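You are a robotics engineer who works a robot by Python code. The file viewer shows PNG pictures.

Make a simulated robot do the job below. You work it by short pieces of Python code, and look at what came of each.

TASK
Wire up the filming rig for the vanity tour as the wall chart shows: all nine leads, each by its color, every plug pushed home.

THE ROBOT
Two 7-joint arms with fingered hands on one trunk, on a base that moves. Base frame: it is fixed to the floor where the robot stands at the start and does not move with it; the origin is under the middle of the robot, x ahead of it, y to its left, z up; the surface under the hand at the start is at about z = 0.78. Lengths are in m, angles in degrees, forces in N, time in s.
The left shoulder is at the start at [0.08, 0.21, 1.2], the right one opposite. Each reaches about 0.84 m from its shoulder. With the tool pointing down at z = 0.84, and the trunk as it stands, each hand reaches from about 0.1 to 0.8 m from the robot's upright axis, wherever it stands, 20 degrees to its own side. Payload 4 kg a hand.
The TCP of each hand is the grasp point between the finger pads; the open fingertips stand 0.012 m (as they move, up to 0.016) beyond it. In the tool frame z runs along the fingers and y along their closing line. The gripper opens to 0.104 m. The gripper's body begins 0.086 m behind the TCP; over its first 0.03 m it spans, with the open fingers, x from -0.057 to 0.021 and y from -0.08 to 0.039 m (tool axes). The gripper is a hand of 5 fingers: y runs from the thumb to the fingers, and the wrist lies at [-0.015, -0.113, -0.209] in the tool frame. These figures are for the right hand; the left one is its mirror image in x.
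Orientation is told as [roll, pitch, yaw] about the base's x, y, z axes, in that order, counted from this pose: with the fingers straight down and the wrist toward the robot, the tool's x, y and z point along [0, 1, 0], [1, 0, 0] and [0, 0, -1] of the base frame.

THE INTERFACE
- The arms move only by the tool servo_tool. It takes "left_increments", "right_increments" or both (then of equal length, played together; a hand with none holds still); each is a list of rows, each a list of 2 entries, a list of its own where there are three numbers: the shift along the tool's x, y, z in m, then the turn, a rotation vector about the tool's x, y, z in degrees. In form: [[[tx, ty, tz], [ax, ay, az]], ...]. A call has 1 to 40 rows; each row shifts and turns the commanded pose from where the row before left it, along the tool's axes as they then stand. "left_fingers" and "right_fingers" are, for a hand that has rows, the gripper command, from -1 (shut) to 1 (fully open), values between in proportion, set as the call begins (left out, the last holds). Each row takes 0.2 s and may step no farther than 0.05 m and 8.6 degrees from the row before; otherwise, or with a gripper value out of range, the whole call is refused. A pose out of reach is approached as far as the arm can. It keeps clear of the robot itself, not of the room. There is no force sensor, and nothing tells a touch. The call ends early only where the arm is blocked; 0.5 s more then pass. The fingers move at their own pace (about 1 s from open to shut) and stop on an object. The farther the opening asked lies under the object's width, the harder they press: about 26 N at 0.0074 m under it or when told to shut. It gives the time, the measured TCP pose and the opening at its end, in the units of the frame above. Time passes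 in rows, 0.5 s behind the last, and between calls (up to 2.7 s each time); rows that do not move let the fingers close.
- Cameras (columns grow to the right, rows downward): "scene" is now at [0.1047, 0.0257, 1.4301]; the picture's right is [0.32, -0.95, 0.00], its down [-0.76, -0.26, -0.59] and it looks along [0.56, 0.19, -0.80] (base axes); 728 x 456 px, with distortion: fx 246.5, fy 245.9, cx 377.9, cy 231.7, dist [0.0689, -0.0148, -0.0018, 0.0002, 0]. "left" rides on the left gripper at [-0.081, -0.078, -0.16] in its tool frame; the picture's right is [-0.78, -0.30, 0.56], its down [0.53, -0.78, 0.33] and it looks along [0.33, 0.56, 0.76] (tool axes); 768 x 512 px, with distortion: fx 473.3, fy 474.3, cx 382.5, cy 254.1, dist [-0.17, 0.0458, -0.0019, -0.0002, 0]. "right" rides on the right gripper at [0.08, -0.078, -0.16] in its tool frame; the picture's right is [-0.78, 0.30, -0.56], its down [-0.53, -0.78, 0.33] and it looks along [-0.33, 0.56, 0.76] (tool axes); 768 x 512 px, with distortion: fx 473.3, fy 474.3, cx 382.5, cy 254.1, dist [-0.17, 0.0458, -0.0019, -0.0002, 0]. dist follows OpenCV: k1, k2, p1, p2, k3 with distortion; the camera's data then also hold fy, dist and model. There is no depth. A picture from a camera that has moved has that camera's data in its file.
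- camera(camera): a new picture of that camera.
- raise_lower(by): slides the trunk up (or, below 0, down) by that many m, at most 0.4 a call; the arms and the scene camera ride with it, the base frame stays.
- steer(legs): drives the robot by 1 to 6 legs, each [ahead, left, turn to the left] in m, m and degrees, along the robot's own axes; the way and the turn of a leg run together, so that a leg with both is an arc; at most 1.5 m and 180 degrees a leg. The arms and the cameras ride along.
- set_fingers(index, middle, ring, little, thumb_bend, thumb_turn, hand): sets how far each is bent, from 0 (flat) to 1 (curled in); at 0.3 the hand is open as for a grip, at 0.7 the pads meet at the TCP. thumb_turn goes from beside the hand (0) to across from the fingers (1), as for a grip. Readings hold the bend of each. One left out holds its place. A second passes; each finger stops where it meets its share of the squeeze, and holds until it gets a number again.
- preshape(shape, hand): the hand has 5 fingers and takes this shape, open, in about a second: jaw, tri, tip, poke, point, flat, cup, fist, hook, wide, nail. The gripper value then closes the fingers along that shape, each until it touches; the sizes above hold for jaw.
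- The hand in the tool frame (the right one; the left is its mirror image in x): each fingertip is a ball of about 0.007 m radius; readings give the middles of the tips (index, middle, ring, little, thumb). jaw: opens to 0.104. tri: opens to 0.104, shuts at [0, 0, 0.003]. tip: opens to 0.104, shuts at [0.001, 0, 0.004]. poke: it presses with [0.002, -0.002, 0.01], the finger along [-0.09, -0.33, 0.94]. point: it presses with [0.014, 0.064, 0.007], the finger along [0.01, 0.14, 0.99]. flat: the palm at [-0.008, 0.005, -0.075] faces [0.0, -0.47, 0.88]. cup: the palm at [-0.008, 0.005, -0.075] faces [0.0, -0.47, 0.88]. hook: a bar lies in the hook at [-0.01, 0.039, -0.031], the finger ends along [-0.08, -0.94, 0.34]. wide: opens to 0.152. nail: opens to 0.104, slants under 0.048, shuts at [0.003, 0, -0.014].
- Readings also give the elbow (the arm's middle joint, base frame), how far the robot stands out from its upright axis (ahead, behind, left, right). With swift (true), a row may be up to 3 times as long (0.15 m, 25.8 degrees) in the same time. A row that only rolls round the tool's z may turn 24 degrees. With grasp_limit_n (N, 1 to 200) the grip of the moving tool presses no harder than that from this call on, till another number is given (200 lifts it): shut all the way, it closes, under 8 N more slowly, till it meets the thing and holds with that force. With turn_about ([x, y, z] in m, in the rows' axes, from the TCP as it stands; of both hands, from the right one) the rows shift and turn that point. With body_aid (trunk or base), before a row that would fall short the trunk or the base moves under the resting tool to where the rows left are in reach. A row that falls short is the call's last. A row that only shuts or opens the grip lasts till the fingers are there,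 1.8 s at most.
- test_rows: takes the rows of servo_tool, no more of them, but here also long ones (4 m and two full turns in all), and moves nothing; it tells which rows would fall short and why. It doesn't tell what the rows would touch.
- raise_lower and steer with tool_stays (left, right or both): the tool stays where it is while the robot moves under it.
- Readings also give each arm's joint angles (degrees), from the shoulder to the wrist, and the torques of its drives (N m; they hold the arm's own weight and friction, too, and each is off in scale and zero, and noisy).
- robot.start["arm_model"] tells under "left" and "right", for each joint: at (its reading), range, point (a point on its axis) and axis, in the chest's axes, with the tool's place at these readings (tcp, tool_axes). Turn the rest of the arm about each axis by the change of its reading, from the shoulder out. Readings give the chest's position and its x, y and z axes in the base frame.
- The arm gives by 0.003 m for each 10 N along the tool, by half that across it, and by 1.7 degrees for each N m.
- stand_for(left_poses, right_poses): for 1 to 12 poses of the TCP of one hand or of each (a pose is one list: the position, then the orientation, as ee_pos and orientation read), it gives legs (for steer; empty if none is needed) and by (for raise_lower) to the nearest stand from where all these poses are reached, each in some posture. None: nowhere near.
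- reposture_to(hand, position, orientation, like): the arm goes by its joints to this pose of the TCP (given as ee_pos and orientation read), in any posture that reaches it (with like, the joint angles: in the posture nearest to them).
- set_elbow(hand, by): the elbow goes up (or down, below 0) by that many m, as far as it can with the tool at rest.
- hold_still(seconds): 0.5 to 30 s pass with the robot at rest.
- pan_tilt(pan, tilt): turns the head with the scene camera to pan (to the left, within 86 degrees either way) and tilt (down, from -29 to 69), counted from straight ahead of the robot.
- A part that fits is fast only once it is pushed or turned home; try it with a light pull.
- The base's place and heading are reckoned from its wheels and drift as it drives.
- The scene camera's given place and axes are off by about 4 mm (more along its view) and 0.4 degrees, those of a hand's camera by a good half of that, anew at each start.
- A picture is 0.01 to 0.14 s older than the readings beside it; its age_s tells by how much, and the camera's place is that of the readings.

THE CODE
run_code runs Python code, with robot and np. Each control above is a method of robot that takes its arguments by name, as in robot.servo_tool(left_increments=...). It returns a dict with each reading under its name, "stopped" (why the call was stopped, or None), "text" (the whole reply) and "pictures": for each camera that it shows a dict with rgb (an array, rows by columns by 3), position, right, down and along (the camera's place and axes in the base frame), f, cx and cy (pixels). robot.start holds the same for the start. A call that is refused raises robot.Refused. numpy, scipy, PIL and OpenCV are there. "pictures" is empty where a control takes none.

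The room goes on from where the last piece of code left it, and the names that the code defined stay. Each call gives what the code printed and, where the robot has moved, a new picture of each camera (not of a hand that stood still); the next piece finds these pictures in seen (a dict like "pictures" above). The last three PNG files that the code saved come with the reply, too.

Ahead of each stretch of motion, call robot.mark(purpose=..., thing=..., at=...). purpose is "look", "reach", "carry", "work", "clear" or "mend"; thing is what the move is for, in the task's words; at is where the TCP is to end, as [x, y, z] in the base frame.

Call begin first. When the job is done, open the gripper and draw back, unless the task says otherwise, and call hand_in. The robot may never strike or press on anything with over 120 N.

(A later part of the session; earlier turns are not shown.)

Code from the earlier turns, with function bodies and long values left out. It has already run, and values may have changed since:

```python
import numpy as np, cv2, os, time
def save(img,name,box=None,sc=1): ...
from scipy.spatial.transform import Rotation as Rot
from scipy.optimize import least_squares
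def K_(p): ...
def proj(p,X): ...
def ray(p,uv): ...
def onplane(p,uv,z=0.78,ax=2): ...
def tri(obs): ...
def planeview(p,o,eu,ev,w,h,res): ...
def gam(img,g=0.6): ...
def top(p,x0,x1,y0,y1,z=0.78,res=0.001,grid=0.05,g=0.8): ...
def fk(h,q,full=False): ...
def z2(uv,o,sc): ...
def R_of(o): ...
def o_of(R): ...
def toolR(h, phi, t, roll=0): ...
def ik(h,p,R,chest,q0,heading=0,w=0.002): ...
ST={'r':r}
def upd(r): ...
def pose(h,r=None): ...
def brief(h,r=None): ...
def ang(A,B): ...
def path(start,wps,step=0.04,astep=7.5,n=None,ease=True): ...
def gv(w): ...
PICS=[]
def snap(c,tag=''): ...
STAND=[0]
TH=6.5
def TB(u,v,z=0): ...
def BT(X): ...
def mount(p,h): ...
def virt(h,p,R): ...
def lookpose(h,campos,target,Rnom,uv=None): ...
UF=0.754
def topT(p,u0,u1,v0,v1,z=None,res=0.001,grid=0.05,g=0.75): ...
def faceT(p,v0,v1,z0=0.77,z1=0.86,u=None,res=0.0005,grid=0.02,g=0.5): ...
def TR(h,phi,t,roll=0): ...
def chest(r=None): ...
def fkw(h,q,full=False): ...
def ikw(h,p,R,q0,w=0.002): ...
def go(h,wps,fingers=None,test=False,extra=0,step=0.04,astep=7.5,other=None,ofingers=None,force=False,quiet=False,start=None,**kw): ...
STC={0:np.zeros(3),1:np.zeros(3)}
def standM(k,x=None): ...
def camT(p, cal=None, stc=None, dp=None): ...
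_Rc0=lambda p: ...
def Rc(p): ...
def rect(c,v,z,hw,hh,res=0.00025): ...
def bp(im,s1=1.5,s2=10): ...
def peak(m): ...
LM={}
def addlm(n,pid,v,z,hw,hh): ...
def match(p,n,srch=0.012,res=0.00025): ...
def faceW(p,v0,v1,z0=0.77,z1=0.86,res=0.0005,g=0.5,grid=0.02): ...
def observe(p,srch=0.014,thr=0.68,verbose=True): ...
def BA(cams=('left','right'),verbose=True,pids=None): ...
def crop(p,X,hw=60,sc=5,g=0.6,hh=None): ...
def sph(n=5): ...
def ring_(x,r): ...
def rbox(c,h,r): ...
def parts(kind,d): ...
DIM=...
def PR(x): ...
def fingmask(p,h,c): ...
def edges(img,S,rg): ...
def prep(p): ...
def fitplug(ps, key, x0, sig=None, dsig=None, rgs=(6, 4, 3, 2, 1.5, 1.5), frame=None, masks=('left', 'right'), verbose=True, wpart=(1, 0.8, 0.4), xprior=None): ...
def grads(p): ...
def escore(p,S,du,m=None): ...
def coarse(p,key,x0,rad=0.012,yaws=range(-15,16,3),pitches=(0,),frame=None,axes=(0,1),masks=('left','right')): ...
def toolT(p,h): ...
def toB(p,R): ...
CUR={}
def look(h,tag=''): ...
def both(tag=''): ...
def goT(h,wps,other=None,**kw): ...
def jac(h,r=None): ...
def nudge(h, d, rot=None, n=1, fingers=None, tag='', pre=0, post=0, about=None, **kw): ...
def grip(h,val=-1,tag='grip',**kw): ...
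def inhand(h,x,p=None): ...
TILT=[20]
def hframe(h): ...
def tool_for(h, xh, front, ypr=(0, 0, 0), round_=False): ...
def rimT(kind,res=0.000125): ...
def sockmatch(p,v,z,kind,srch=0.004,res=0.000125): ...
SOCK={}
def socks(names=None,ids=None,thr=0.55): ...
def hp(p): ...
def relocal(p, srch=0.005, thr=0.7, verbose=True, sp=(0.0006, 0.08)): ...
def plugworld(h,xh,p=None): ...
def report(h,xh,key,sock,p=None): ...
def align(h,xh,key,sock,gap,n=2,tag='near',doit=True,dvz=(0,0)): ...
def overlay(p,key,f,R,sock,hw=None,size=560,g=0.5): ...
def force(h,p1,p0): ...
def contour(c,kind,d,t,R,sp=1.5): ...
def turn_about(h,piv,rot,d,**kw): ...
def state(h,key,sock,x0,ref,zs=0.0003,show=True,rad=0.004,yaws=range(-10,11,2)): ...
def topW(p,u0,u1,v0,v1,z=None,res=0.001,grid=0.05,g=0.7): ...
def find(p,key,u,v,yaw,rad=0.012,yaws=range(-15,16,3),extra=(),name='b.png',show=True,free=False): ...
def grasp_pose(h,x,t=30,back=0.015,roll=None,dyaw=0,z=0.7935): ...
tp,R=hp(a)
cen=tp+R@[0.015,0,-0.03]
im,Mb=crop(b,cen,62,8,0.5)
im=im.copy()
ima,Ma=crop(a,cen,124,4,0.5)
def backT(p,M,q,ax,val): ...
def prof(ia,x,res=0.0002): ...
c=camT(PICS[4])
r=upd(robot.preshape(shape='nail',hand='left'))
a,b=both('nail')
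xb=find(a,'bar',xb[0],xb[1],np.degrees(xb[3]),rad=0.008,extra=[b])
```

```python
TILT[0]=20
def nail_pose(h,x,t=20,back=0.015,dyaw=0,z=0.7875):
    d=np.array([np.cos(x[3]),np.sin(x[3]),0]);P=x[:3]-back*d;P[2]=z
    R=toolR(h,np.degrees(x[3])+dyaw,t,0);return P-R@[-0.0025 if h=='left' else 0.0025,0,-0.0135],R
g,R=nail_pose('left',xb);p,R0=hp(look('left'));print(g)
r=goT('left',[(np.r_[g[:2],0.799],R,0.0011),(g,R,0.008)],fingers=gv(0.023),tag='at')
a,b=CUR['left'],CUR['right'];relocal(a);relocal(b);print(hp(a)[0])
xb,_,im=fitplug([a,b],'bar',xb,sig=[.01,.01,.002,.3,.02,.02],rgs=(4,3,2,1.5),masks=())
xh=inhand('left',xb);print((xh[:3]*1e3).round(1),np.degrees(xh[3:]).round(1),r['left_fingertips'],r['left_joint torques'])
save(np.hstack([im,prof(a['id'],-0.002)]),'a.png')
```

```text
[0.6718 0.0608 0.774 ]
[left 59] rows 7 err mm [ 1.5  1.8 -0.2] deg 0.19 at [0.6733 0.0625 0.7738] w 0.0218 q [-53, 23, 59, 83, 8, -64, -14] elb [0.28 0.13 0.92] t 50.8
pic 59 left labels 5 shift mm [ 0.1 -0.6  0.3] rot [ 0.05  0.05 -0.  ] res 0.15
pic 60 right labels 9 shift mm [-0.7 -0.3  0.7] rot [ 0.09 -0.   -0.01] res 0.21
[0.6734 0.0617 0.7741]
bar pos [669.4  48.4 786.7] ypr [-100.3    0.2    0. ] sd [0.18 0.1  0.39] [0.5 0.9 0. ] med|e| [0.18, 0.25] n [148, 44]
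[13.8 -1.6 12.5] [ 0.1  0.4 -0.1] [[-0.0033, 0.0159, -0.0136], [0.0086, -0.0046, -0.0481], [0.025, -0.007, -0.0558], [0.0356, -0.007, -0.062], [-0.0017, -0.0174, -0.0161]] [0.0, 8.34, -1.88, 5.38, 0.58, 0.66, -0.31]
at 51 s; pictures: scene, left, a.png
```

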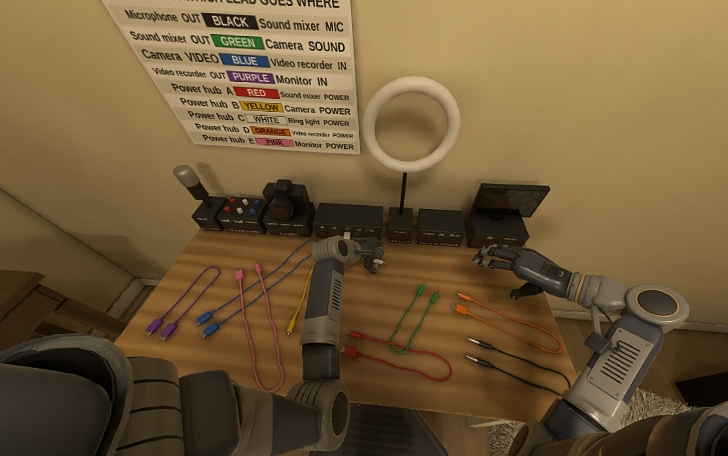

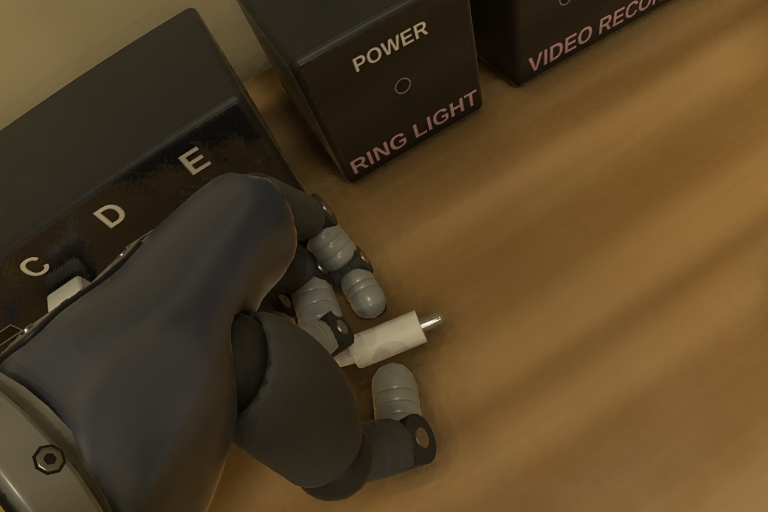

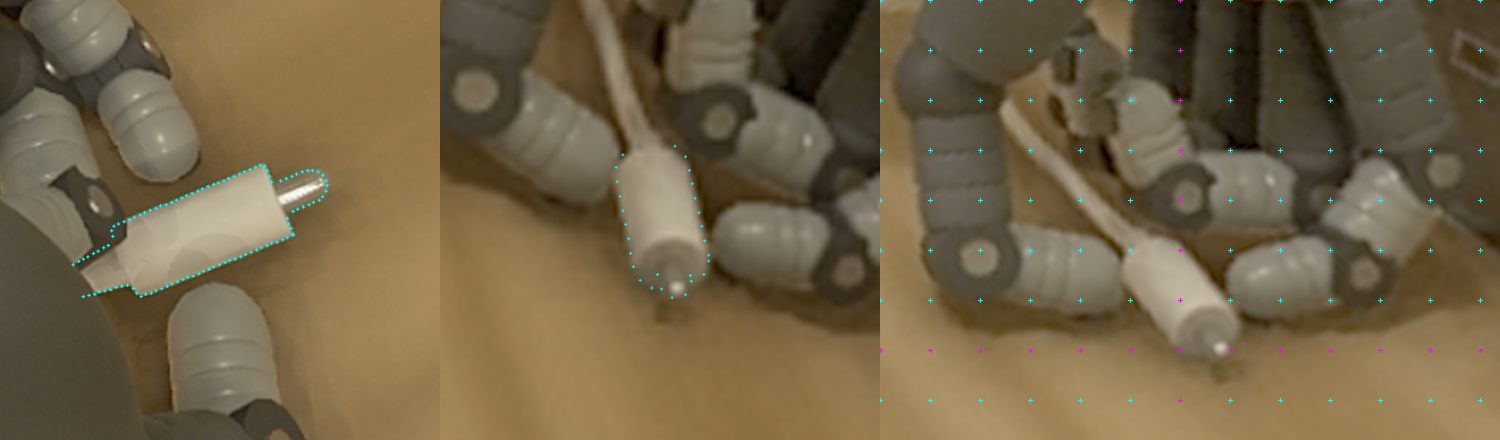

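```python
def fingmask(p,h,c):
    tp,R=toolT(p,h);tips=np.array(p['r'][h+'_fingertips']);m=np.zeros(p['rgb'].shape[:2],np.uint8)
    nail=p['r'][h+'_shape']=='nail' and tips[0][2]<-0.006
    sx=1 if h=='left' else -1
    L=[(tips[0],np.array([0,0.97,-0.22] if nail else [0,0.62,-0.78]),0.0083,0.03),(tips[4],np.array([0,-0.97,-0.22] if nail else [0,-0.35,-0.94]),0.0092,0.03 if nail else 0.05),(tips[1],np.array([0.15*sx,0.35,0.92]),0.0085,0.022)]
    for tip,dr,rad,ln in L:
        for k in np.arange(-0.001,ln,0.002):
            X=tp+R@(tip+dr*k);uv=proj(c,X)[0];dd=np.linalg.norm(X-c['position'])
            cv2.circle(m,(int(round(uv[0])),int(round(uv[1]))),int(round((rad+0.04*k)*c['f']/dd+0.5)),1,-1)
    return m
grip('left',grasp_limit_n=5)
a,b=CUR['left'],CUR['right'];relocal(a,verbose=False);relocal(b,verbose=False)
x0=coarse(a,'bar',xh,rad=0.004,yaws=range(-8,9,2),frame=hframe('left'))
xh,_,im=fitplug([a,b],'bar',x0,sig=[.005,.005,.002,.3,.05,.03],rgs=(2,1.5,1.5),frame=hframe('left'))
save(np.hstack([im,prof(a['id'],-0.002)]),'a.png')
```

```text
[left 61] w 0.0095 tips [[-3.0, 10.9, -13.7], [-2.8, -13.7, -16.5]] at [0.6733 0.0625 0.7739] tq [-0.11, 8.37, -1.92, 5.56, 0.56, 0.66, -0.28] t 51.9
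bar pos [13.5 -3.3 12.9] ypr [-2.4 -1.1 -0.1] sd [0.12 0.2  0.42] [0.7 1.4 0. ] med|e| [0.2, 0.23] n [88, 26]
at 52 s; pictures: scene, left, a.png
```

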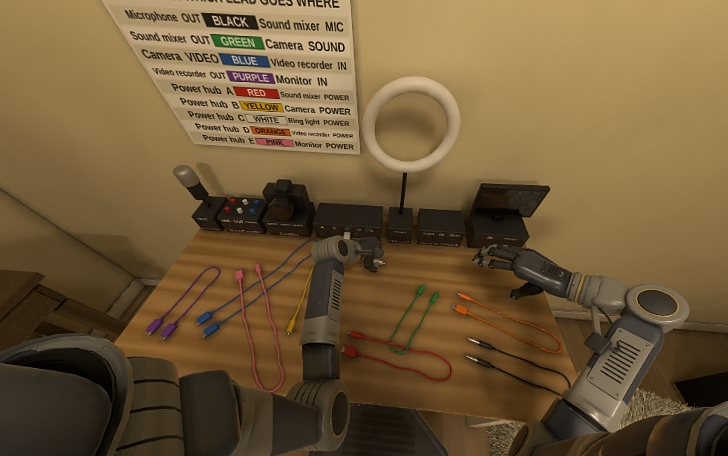

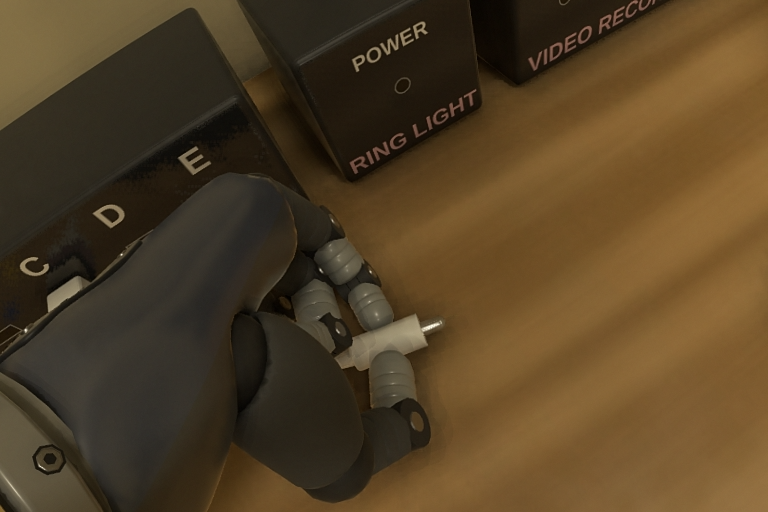

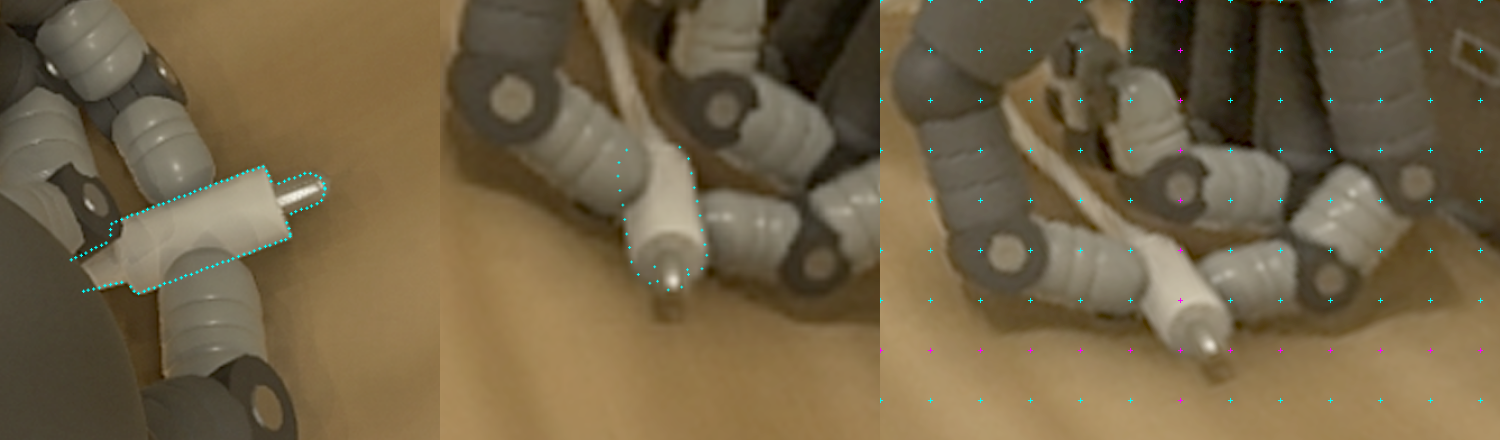

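```python
robot.mark(purpose="carry",thing="white lead, round plug to ring light POWER",at=toB([0.738,0.003,0.806],np.eye(3))[0].tolist())
p,R=hp(a)
r=goT('left',[(p+[0,0,0.016],R,0.008),(p+[0.0,-0.012,0.036],toolR('left',-85,20),0.012)],tag='lift')
a,b=CUR['left'],CUR['right'];relocal(a,verbose=False);relocal(b,verbose=False)
xh,_,im=fitplug([a,b],'bar',xh,sig=[.005,.005,.003,.3,.2,.03],rgs=(3,2,1.5,1.5),frame=hframe('left'))
print(r['left_fingertips'])
save(np.hstack([im,prof(a['id'],-0.002)]),'a.png')
```

```text
[left 63] rows 6 err mm [-1.2 -0.9  0.9] deg 0.12 at [0.6721 0.0488 0.811 ] w 0.0072 q [-65, 24, 62, 91, -8, -63, 11] elb [0.26 0.12 0.92] t 53.6
bar pos [13.7 -3.7 13.4] ypr [-5.3 -4.4 -0.1] sd [0.13 0.2  0.43] [0.8 1.6 0. ] med|e| [0.18, 0.51] n [91, 19]
[[-0.0042, 0.0098, -0.0142], [0.0078, -0.0026, -0.0572], [0.0254, -0.0045, -0.064], [0.037, -0.0061, -0.0694], [-0.0019, -0.0129, -0.015]]
at 54 s; pictures: scene, left, a.png
```

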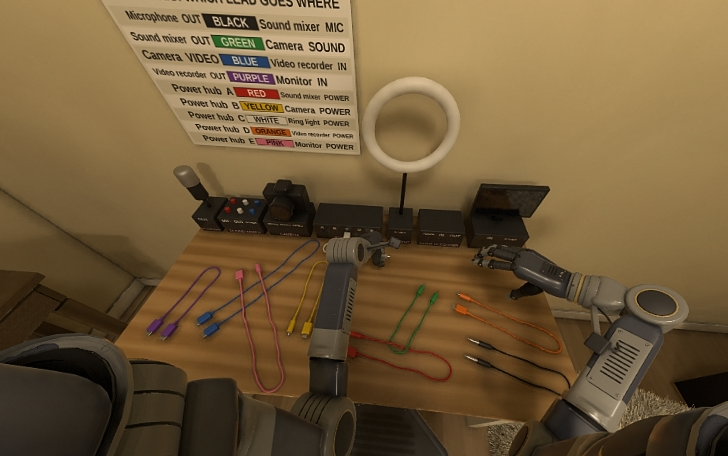

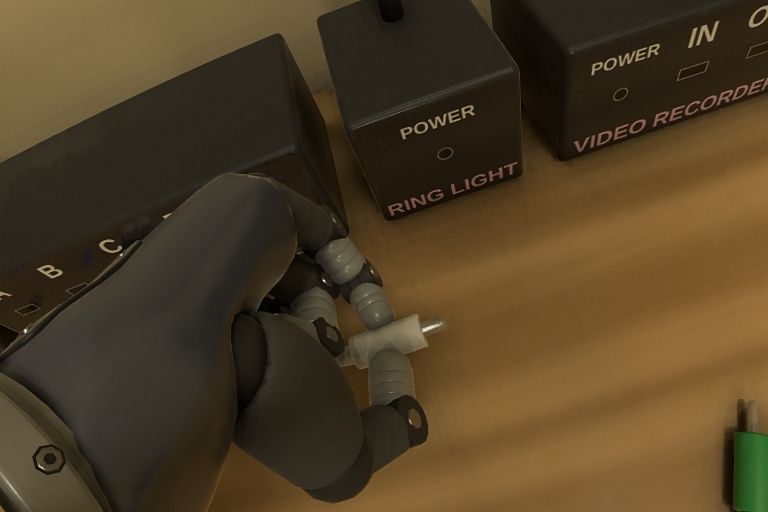

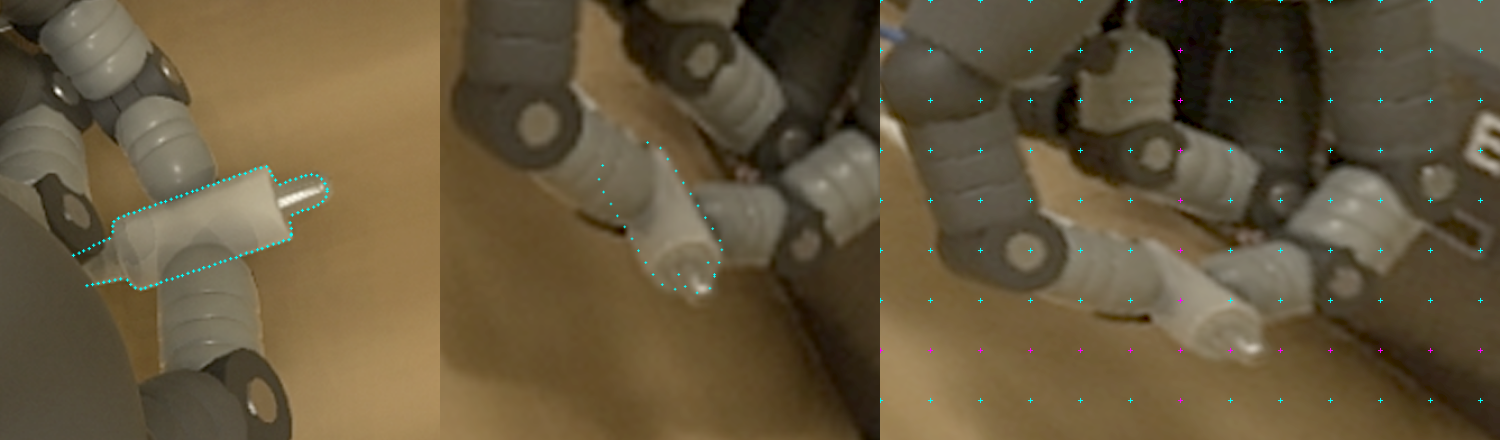

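```python
xh=np.array([0.0136,-0.0034,0.013,np.radians(-3),np.radians(-2),0])
def level(h,xh,front,yaw=0,roll=0):
    # tool pose: held plug level, heading yaw, hand rolled about the plug by roll
    xx=xh.copy();xx[5]=0
    F=Rot.from_euler('ZYX',[yaw,0,roll],degrees=True).as_matrix()@PR(xx).T
    return np.array(front)-F@xx[:3],F@toolR(h,0,TILT[0])
e=level('left',xh,SOCK['ring']+[-0.0085-0.028,0,0.001])
mid=(np.array([0.678,0.018,0.812]),toolR('left',-35,20))
r=goT('left',[mid,e+(0.015,)],step=0.03,tag='pre',fingers=-1,grasp_limit_n=15)
a,b=CUR['left'],CUR['right'];relocal(a);relocal(b)
print(r['left_fingertips'])
xh,_,im=fitplug([a,b],'bar',xh,sig=[.005,.005,.003,.3,.2,.03],rgs=(4,3,2,1.5,1.5),frame=hframe('left'))
report('left',xh,'bar','ring')
save(np.hstack([im,cv2.resize(crop(b,hp(a)[0]+[0.02,0,0.013],55,4)[0],(440,440))]),'a.png')
```

```text
[left 65] rows 13 err mm [ 0.2 -0.7 -0.3] deg 0.45 at [0.7035 0.002  0.8074] w 0.0048 q [-55, 60, 59, 32, -90, -88, 132] elb [0.36 0.01 1.05] t 56.7
pic 65 no labels
pic 66 right labels 10 shift mm [-0.6 -0.3  0.7] rot [ 0.09 -0.01 -0.01] res 0.21
[[-0.005, 0.008, -0.0131], [0.0086, -0.0021, -0.0594], [0.0243, -0.0047, -0.0656], [0.0371, -0.0047, -0.071], [-0.0051, -0.0132, -0.0144]]
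bar pos [14.6 -3.4 13.6] ypr [ -4.4 -14.6   0. ] sd [0.36 0.6  1.3 ] [1.7 3.5 0. ] med|e| [0.36, 0.49] n [96, 16]
tip-socket mm [-27.   -1.    3.2] front gap 35.3 ypr [ -1.5 -12.8   0.3]
at 57 s; pictures: scene, left, a.png
```

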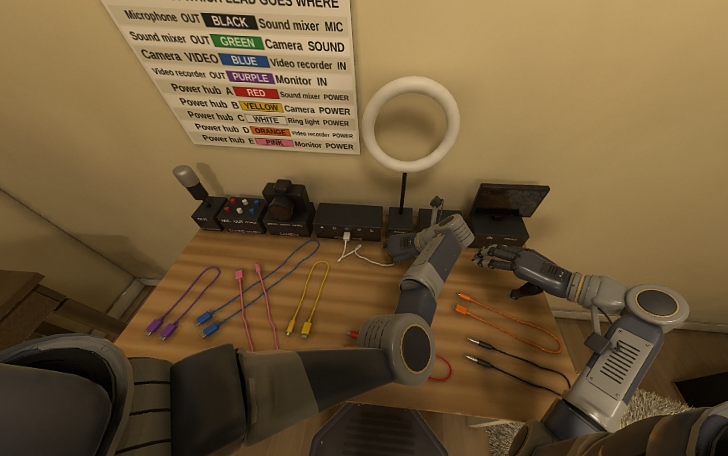

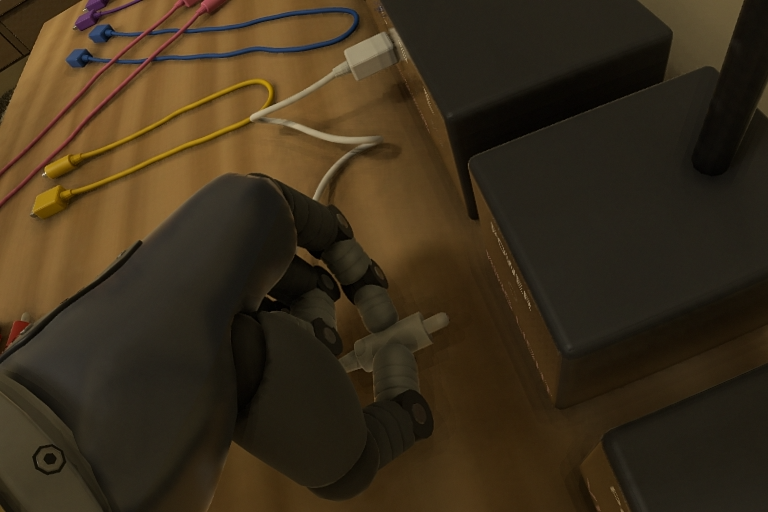

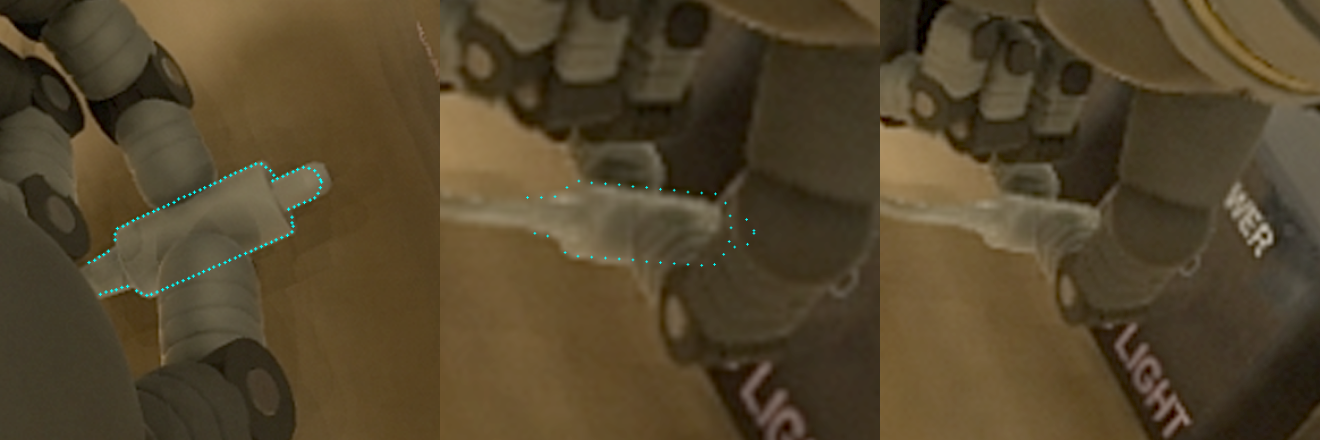

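```python
def enh(p,X,hw,sc):
    im,M=crop(p,X,hw,sc,1.0);f=im.astype(np.float32);lo,hi=np.percentile(f,0.5),np.percentile(f,99.7)
    return (255*np.clip((f-lo)/(hi-lo),0,1)**0.7).astype(np.uint8),M
def ov(p,key,f,R,sock=None,size=640,ext=0.032,sp=3):
    c=camT(p);kind,d=DIM[key];cen=f-R[:,0]*0.008
    hw=int(ext*c['f']/np.linalg.norm(cen-c['position']))+2;sc=max(2,int(round(size/2/hw)))
    im,M=enh(p,cen,hw,sc);im=im.copy();pt=lambda q:tuple(np.round(M@[q[0],q[1],1]).astype(int).tolist())
    for q in contour(c,kind,d,f,R,sp)[:,4:6]: cv2.circle(im,pt(q),1,(0,255,255),-1)
    if sock: cv2.drawMarker(im,pt(proj(c,SOCK[sock])[0]),(255,0,255),0,8,1)
    return cv2.resize(im,(size,size),interpolation=cv2.INTER_AREA)
DIM['bar']=('round',np.array([27.5,12.8,9.7,5.4,10,3.85,2.75])*1e-3)
x1=xh.copy();x1[2]-=0.0017;x1[1]+=0.0008
x1,_,im=fitplug([a,b],'bar',x1,sig=[.005,.005,.003,.3,.2,.03],rgs=(1.5,1.2,1.2),frame=hframe('left'))
f,R=plugworld('left',x1);report('left',x1,'bar','ring')
save(np.hstack([ov(a,'bar',f,R),ov(b,'bar',f,R,'ring',sp=2)]),'a.png')
```

```text
bar pos [15.1 -4.5 16. ] ypr [ -4.2 -14.4   0. ] sd [0.13 0.58 1.29] [0.9 1.9 0. ] med|e| [0.23, 1.6] n [103, 13]
tip-socket mm [-25.2  -2.1   5.8] front gap 34.7 ypr [ -1.2 -12.6   0.4]
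at 57 s; pictures: a.png
```

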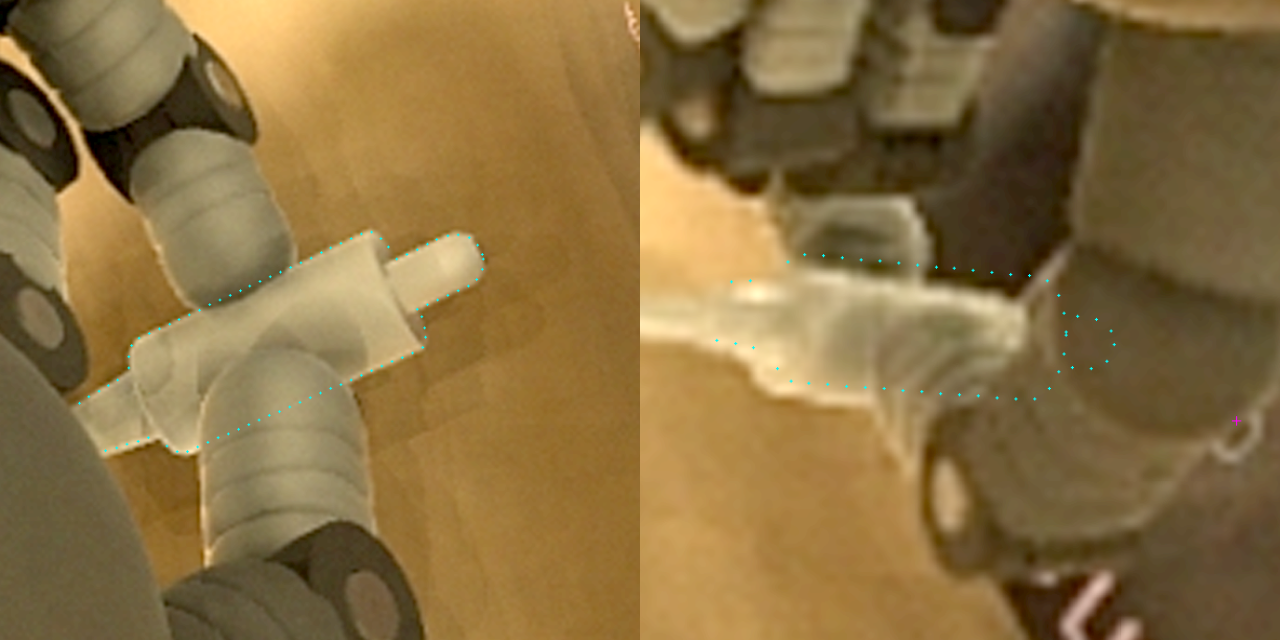

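```python
def W(i): return camT(PICS[i])
def show(i,X,hw,sc,g=0.6):
    im,M=crop(PICS[i],X,hw,sc,g);return im,M
ims=[];Ms=[]
for i,X in((5,[0.79,0.37,0.89]),(6,[0.79,0.37,0.89]),(9,[0.80,-0.27,0.92])):
    im,M=show(i,X,90,3);ims.append(im);Ms.append(M)
save(np.hstack(ims),'a.png')
print('chart corner',tri([(W(6),(458,82)),(W(4),(361,154))]))
print('pole',tri([(W(9),(410,148)),(W(2),(187,118))]),tri([(W(6),(499,111)),(W(2),(238,3))]))
def side(i,v,u0=0.70,u1=0.90,z0=0.78,z1=1.05,res=0.0005):
    im=gam(planeview(W(i),[u0,v,z1],[1,0,0],[0,0,-1],int((u1-u0)/res),int((z1-z0)/res),res),0.6).copy()
    for u in np.arange(u0,u1,0.02):
        cv2.putText(im,'%.2f'%u,(int((u-u0)/res)-10,10),0,0.3,(0,255,255),1)
        for z in np.arange(z0,z1,0.02): cv2.drawMarker(im,(int(round((u-u0)/res)),int(round((z1-z)/res))),(0,255,255),0,4,1);cv2.putText(im,'%.2f'%z,(0,int((z1-z)/res)),0,0.3,(0,255,255),1)
    return im
save(np.hstack([side(6,0.371),side(6,0.645),side(9,-0.23)]),'b.png')
```

```text
chart corner (array([0.8958, 0.1334, 1.0204]), [[-0.0, -0.0], [0.0, -0.0]])
pole (array([ 0.8264, -0.0013,  0.8522]), [[0.5, 0.4], [-0.1, -0.5]]) (array([ 0.8162, -0.0031,  1.0228]), [[-2.1, -0.4], [2.9, -0.6]])
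at 57 s; pictures: a.png, b.png
```

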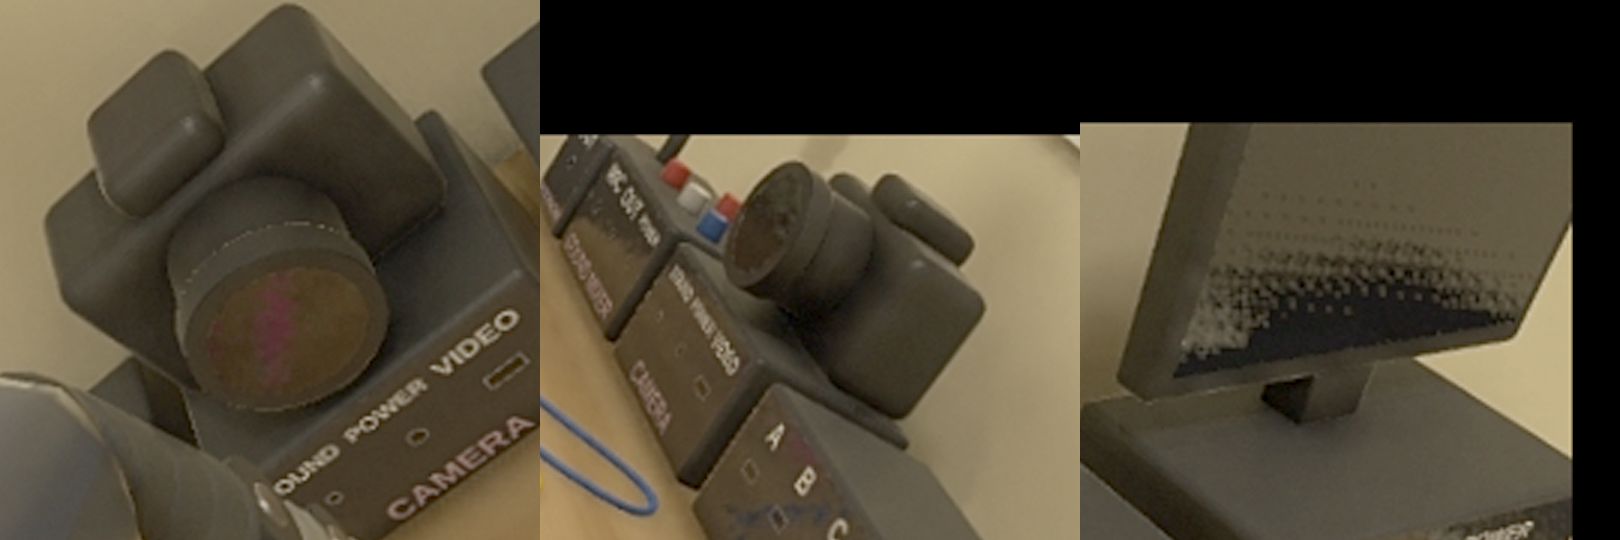

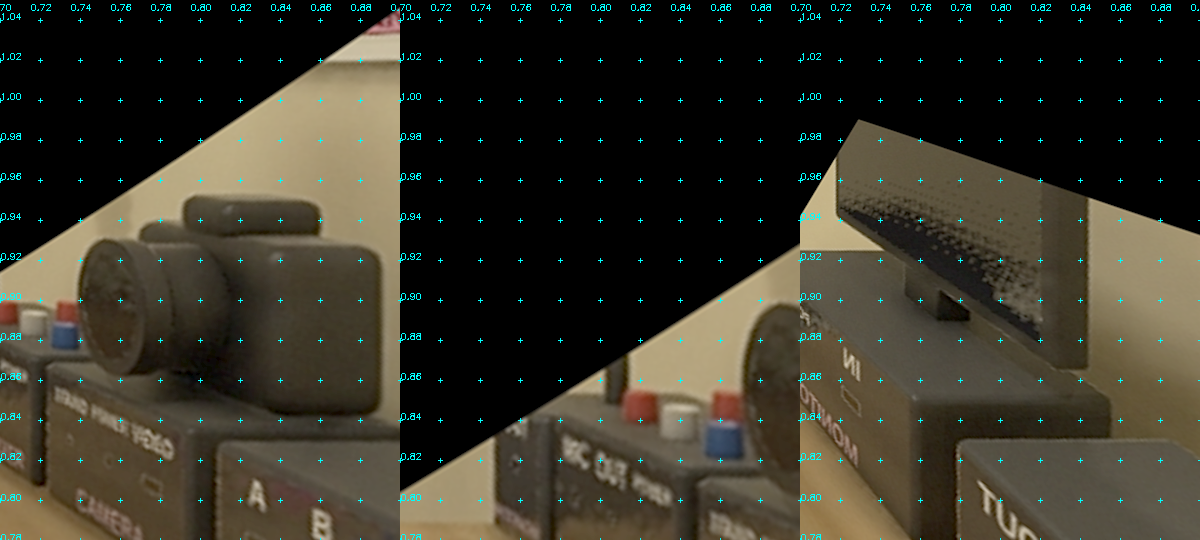

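```python
def newstand(pics,srch=0.012,thr=0.72):
    k=STAND[0];obs=[]
    for it in range(2):
        obs=[]
        for p in pics:
            p['dp']=np.zeros(6);o=observe(p,srch if it==0 else 0.004,thr,verbose=False)
            if o: obs.append((p,np.array([[UF,LM[n]['v'],LM[n]['z']] for n in o]),np.array([m[1] for m in o.values()])))
        x0=STC[k].copy()
        def f(x):
            res=[(x[:3]-x0)/[0.01,0.01,np.radians(0.6)]]
            for j,(p,L,uv) in enumerate(obs):
                dp=x[3+6*j:9+6*j];e=(proj(camT(p,stc=x[:3],dp=dp),L)-uv)/0.3
                res+=[(e/(1+(e**2).sum(1,keepdims=True)/25)**0.4).ravel(),dp/np.r_[[0.0005]*3,[np.radians(0.07)]*3]]
            return np.concatenate(res)
        x=least_squares(f,np.r_[x0,np.zeros(6*len(obs))],x_scale=0.001).x;STC[k]=x[:3]
    for j,(p,L,uv) in enumerate(obs):
        p['dp']=x[3+6*j:9+6*j];e=np.linalg.norm(proj(camT(p),L)-uv,axis=1);print(' pic',p['id'],p['cam'],len(L),'labels, med res',np.median(e).round(2),'dp',(p['dp'][:3]*1e3).round(1))
    print('stand',k,(STC[k][:2]*1e3).round(1),np.degrees(STC[k][2]).round(2))
def basepose():
    x,y,hd=ST['r']['robot x, y, heading'];A,t=standM(STAND[0]);P=A@[x,y,0]+t
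    return P[0],P[1],hd-TH+np.degrees(STC[STAND[0]][2])
def drive(u,v,hd=0,**kw):
    u0,v0,h0=basepose();m=np.radians((h0+hd)/2);d=np.array([u-u0,v-v0]);turn=hd-h0
    if abs(turn)<0.5: turn=0;m=np.radians(h0)
    leg=[float(d@[np.cos(m),np.sin(m)]),float(d@[-np.sin(m),np.cos(m)]),float(turn)]
    r=upd(robot.steer(legs=[leg],**kw));k=STAND[0];STAND[0]=k+1;STC[k+1]=STC[k].copy();print('leg',np.round(leg,3),'base now',np.round(basepose(),3),'t',r['clock']);return r
print(basepose())
u0,v0,_=basepose()
drive(u0,v0-0.09,tool_stays='left')
a,b=both('drv');newstand([a,b]);print(hp(a)[0])
x1=np.array([0.0149,-0.0034,0.0137,np.radians(-4),np.radians(-12),0])
x1,_,im=fitplug([a,b],'bar',x1,sig=[.005,.005,.001,.3,.2,.03],rgs=(2,1.5,1.2),frame=hframe('left'))
f,R=plugworld('left',x1);report('left',x1,'bar','ring')
save(np.hstack([ov(a,'bar',f,R),ov(b,'bar',f,R,'ring',sp=2)]),'a.png')
```

```text
(np.float64(0.14752905773759292), np.float64(0.023546595855777144), np.float64(-0.3385333128923336))
leg [ 0.001 -0.09   0.   ] base now [ 0.144 -0.064 -0.239] t 59.4
 pic 67 left 1 labels, med res 0.01 dp [ 0.1 -0.  -0. ]
 pic 68 right 8 labels, med res 0.06 dp [-0.2  0.2  0. ]
stand 2 [2.3 0.2] -0.16
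[0.7017 0.0021 0.8072]
bar pos [15.1 -4.  14.4] ypr [ -3.4 -12.5   0. ] sd [0.14 0.34 0.76] [0.8 1.6 0. ] med|e| [0.3, 0.86] n [116, 9]
tip-socket mm [-26.9  -1.3   3.6] front gap 36.5 ypr [ -0.5 -10.7   0.3]
at 59 s; pictures: scene, right, a.png
```

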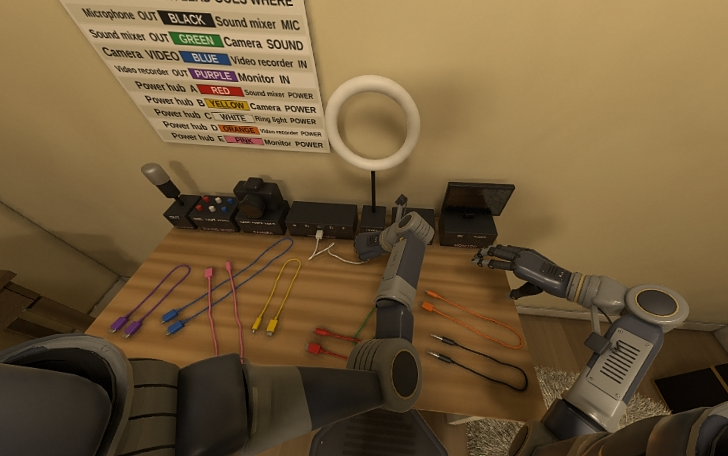

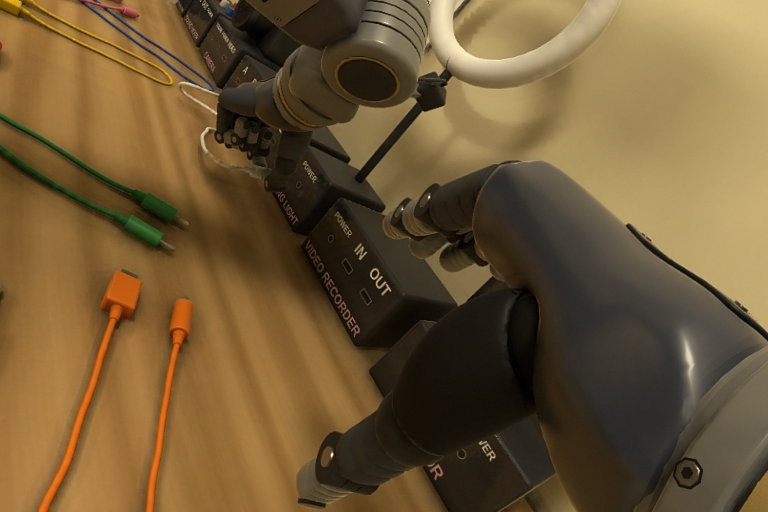

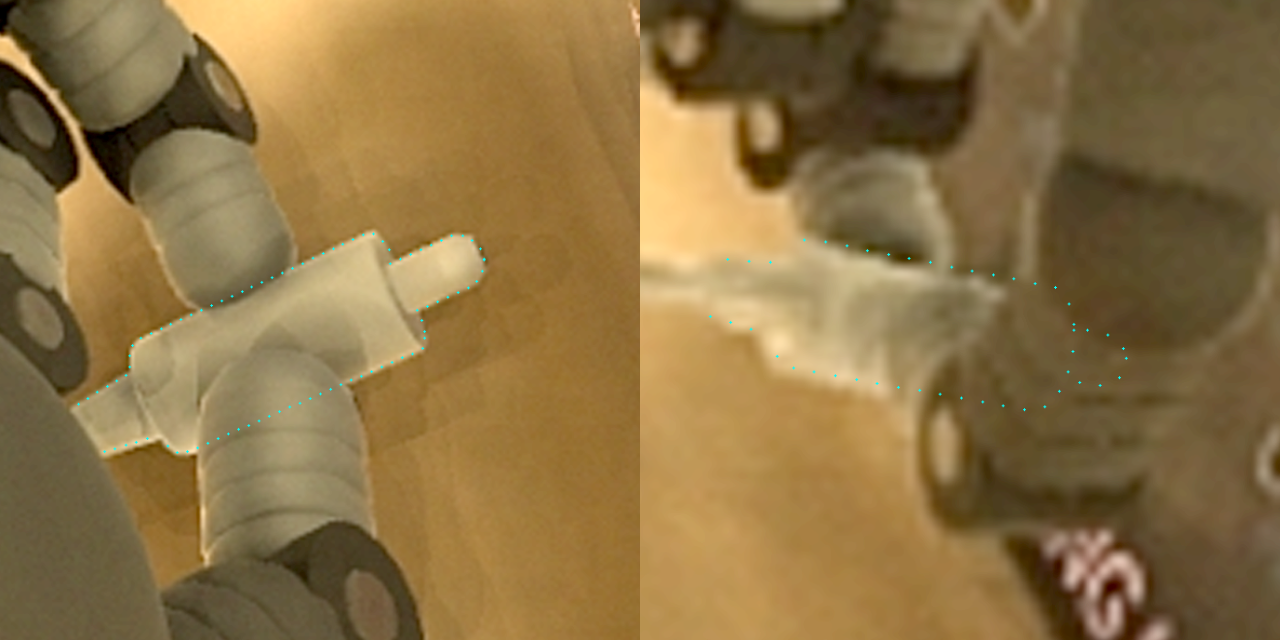

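```python
xh=np.array([0.01495,-0.0037,0.0138,np.radians(-3.4),np.radians(-12),0])
def align(h,xh,key,sock,gap,n=2,tag='near',dvz=(0,0),yaw=0,roll=0):
    kind=DIM[key][0];pl=DIM[key][1][4 if kind=='flat' else 2];fr=SOCK[sock]+[-pl-gap,dvz[0],dvz[1]]
    e=level(h,xh,fr,yaw,roll) if kind=='round' else tool_for(h,xh,fr,(yaw,0,0));p,R=hp(CUR[h])
    rot=np.degrees(Rot.from_matrix(e[1]@R.T).as_rotvec())
    print('align by mm',((e[0]-p)*1e3).round(1),'rot',rot.round(1))
    return nudge(h,e[0]-p,rot,n=n,tag=tag)
robot.mark(purpose="work",thing="white lead, round plug into ring light POWER",at=toB(SOCK['ring']+[-0.013,0.003,-0.011],np.eye(3))[0].tolist())
align('left',xh,'bar','ring',0.004,n=4)
a,b=CUR['left'],CUR['right'];relocal(a);relocal(b)
x1,_,im=fitplug([a],'bar',xh,sig=[.005,.005,.0002,.3,.01,.03],rgs=(2,1.5,1.2),frame=hframe('left'))
f,R=plugworld('left',x1);report('left',x1,'bar','ring')
save(np.hstack([ov(a,'bar',f,R,'ring'),ov(b,'bar',f,R,'ring',sp=2)]),'a.png')
```

```text
align by mm [20.9  0.8  1.7] rot [-0.3 10.1  0.4]
[left 69] moved mm [21.3  0.8  0.7] turn [-0.6 10.1  0.4] at [0.7229 0.0029 0.8079] w 0.0048 tq [-0.15, 14.28, -2.4, 3.36, -0.76, -0.11, -0.25] t 60.8
pic 69 no labels
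pic 70 right labels 9 shift mm [-0.1  0.  -0.2] rot [-0.02 -0.04 -0.02] res 0.11
bar pos [13.6 -5.2 13.8] ypr [ -8.2 -12.    0. ] sd [0.23 0.11 0.2 ] [0.4 0.6 0. ] med|e| [0.15] n [59]
tip-socket mm [-5.  -2.3 -0.6] front gap 14.6 ypr [-4.7 -0.1 -1.3]
at 61 s; pictures: scene, left, a.png
```

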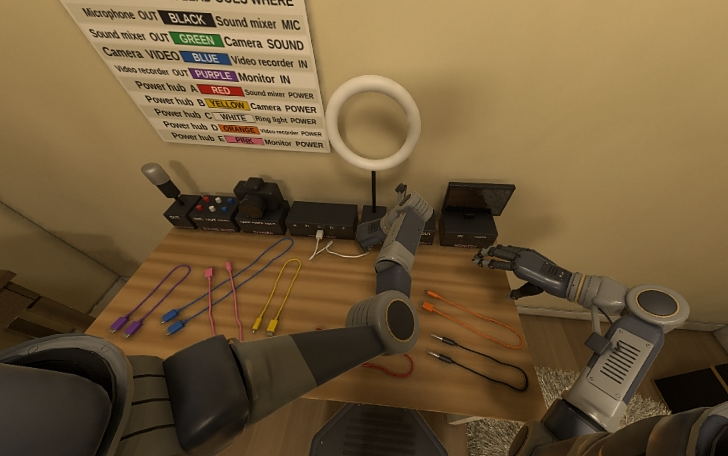

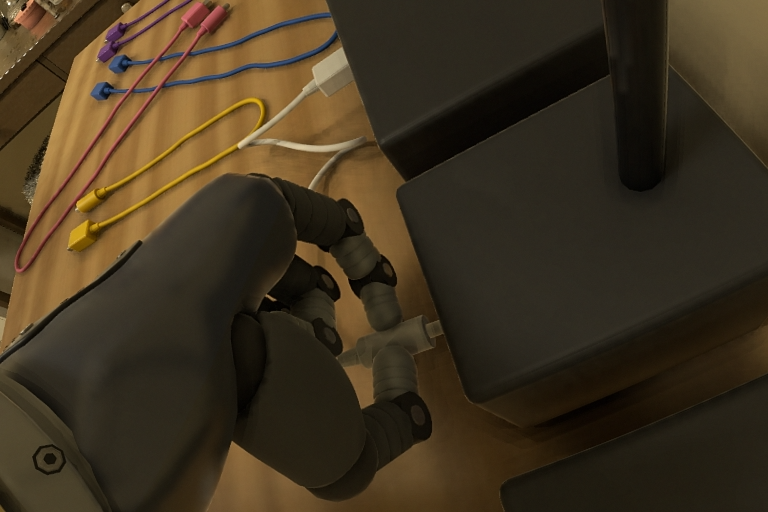

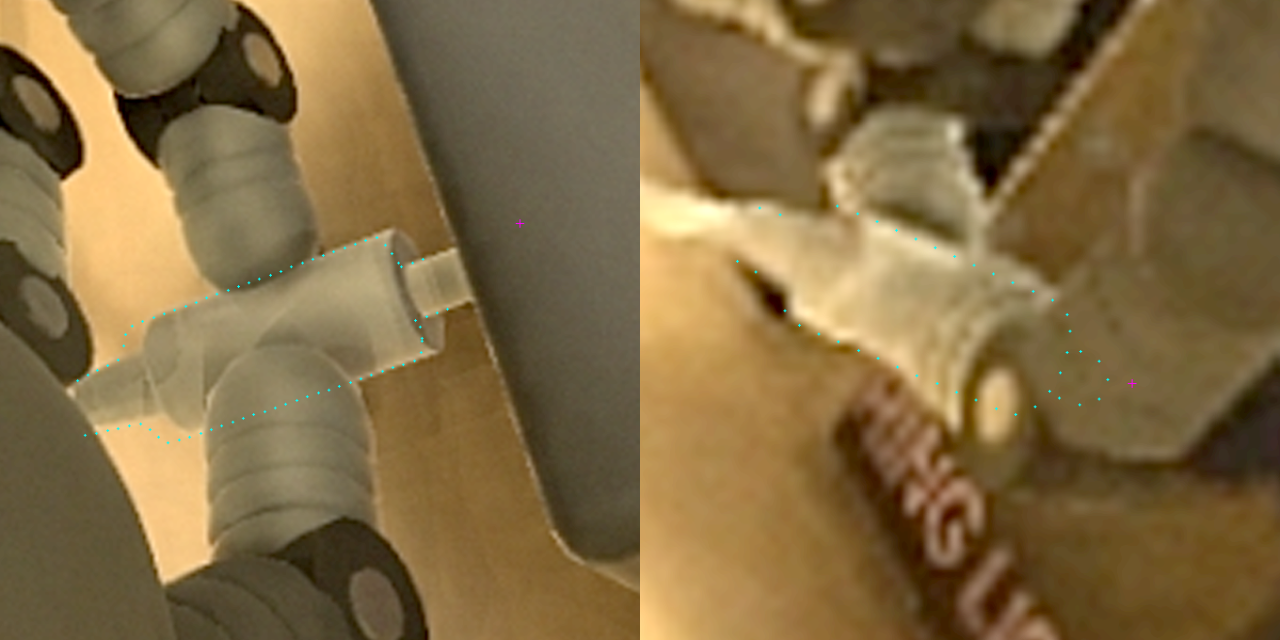

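```python
for i in (61,63,65,67,69): print(i,(np.array(PICS[i]['r']['left_fingertips'])[[0,4]]*1e3).round(1).tolist(),PICS[i]['r']['left_bend'])
x1[0]+=0.002;x1[1]+=0.0003
x1,_,im=fitplug([a],'bar',x1,sig=[.005,.005,.0002,.3,.05,.03],rgs=(2.5,2,1.5,1.2),frame=hframe('left'))
f,R=plugworld('left',x1);report('left',x1,'bar','ring')
save(np.hstack([ov(a,'bar',f,R,'ring'),ov(b,'bar',f,R,'ring',sp=2)]),'a.png')
save(np.hstack([enh(PICS[i],hp(PICS[i])[0]+[0,0,0.015],100,3)[0] for i in (67,69)]),'b.png')
```

```text
61 [[-3.0, 10.9, -13.7], [-2.8, -13.7, -16.5]] [0.75, 0.95, 0.96, 0.98, 0.5, 1.0]
63 [[-4.2, 9.8, -14.2], [-1.9, -12.9, -15.0]] [0.75, 1.0, 1.0, 1.0, 0.5, 1.0]
65 [[-5.0, 8.0, -13.1], [-5.1, -13.2, -14.4]] [0.75, 1.0, 1.0, 1.0, 0.5, 1.0]
67 [[-5.0, 8.0, -13.1], [-5.1, -13.2, -14.4]] [0.75, 1.0, 1.0, 1.0, 0.5, 1.0]
69 [[-6.9, 8.4, -13.5], [-4.0, -12.7, -15.0]] [0.75, 1.0, 1.0, 1.0, 0.5, 1.0]
bar pos [16.  -5.4 13.9] ypr [ -8.5 -12.3   0. ] sd [0.2  0.11 0.2 ] [0.9 1.7 0. ] med|e| [0.19] n [70]
tip-socket mm [-2.6 -2.4 -1.1] front gap 12.2 ypr [-5.  -0.5 -1.4]
at 61 s; pictures: a.png, b.png
```

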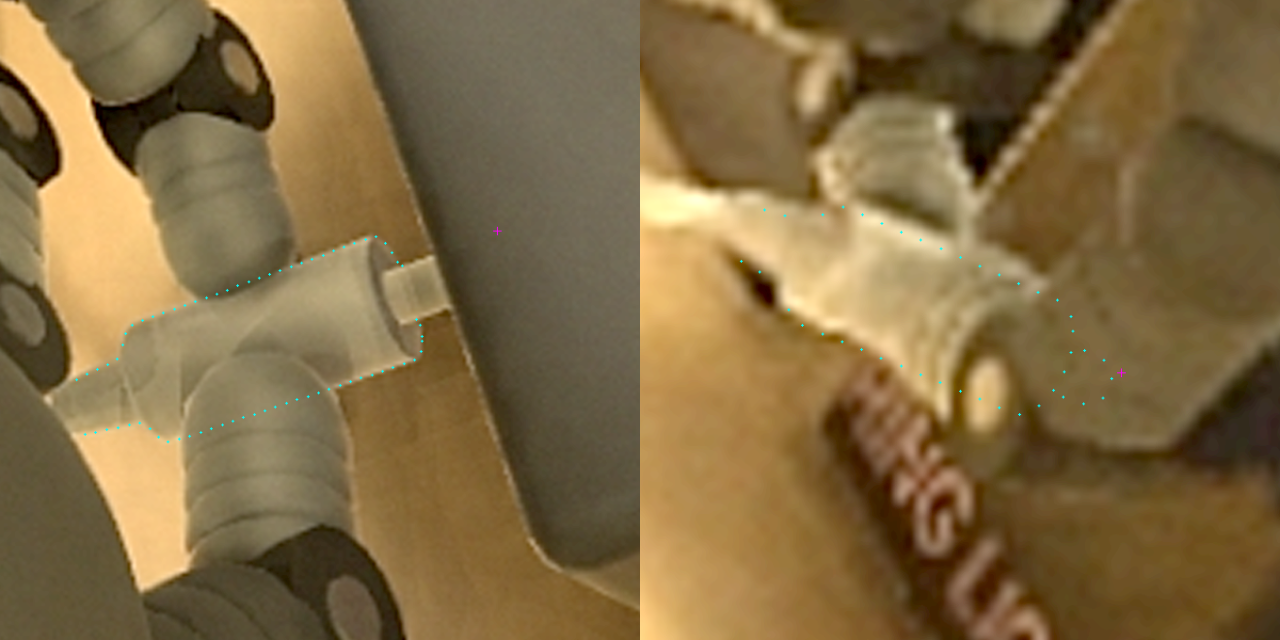

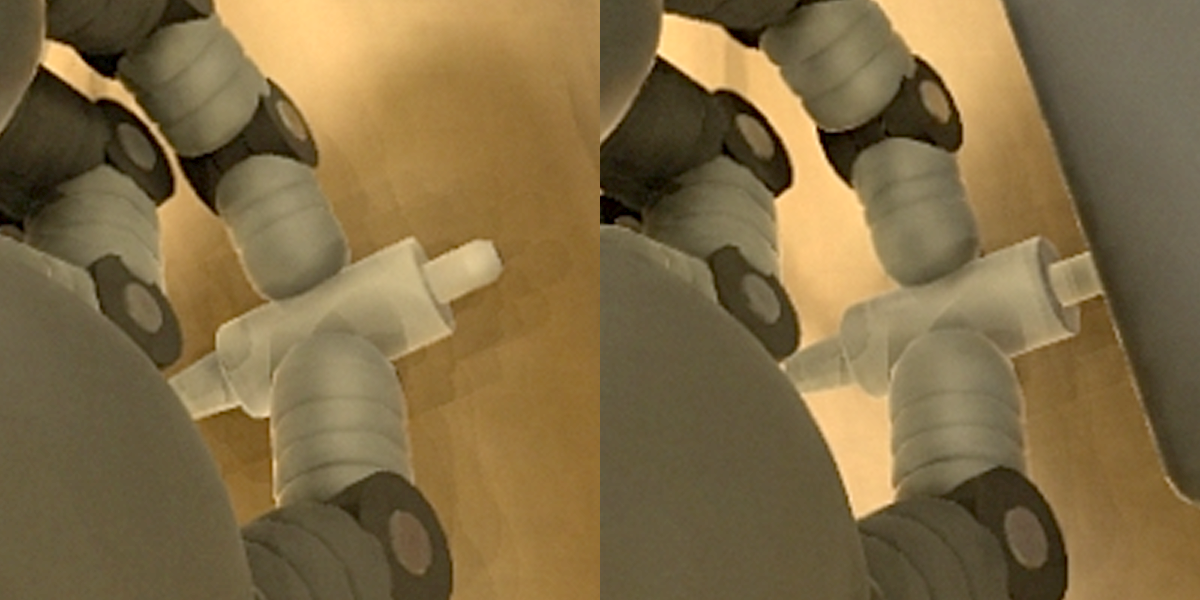

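```python
xh=x1.copy()
align('left',xh,'bar','ring',0.0015,n=2,yaw=2)
def state(h,key,sock,x0,ref=None,zs=0.0003,ps=0.03,rad=0.003,yaws=range(-8,9,2),name='a.png'):
    a=CUR[h];b=a['mate'];relocal(b,verbose=False)
    print('tips',(np.array(a['r'][h+'_fingertips'])[[0,4]]*1e3).round(1).tolist())
    if ref is not None: force(h,a,ref)
    x1=coarse(a,key,x0,rad=rad,yaws=yaws,frame=hframe(h)) if rad else x0
    x2,_,im=fitplug([a],key,x1,sig=[.005,.005,zs,.3,ps,.03],rgs=(2,1.5,1.2),frame=hframe(h))
    report(h,x2,key,sock);f,R=plugworld(h,x2)
    if name: save(np.hstack([ov(a,key,f,R,sock,size=560),ov(b,key,f,R,sock,size=560,sp=2)]),name)
    return x2
REF=CUR['left']
xh=state('left','bar','ring',xh,PICS[69],rad=0.0015,yaws=range(-4,5,2))
```

```text
align by mm [ 0.6 -0.6  1.4] rot [1.4 0.4 7. ]
[left 71] moved mm [0.9 0.2 1.6] turn [1.7 0.7 7.1] at [0.7238 0.003  0.8095] w 0.005 tq [-0.2, 15.27, -1.91, 3.2, -0.77, -0.39, -0.28] t 61.7
tips [[-5.9, 7.7, -12.9], [-4.0, -12.7, -15.0]]
force on plug (u,v,z) [-1.2 -0.5  1.4] resid [ 0.34  0.56  0.55 -0.19 -0.02 -0.01 -0.  ]
bar pos [15.3 -3.7 13.9] ypr [ -0.9 -12.2   0. ] sd [0.29 0.17 0.3 ] [0.9 1.6 0. ] med|e| [0.24] n [52]
tip-socket mm [-2.2  3.9  0.4] front gap 11.8 ypr [9.4 0.2 1.9]
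at 62 s; pictures: scene, left, a.png
```

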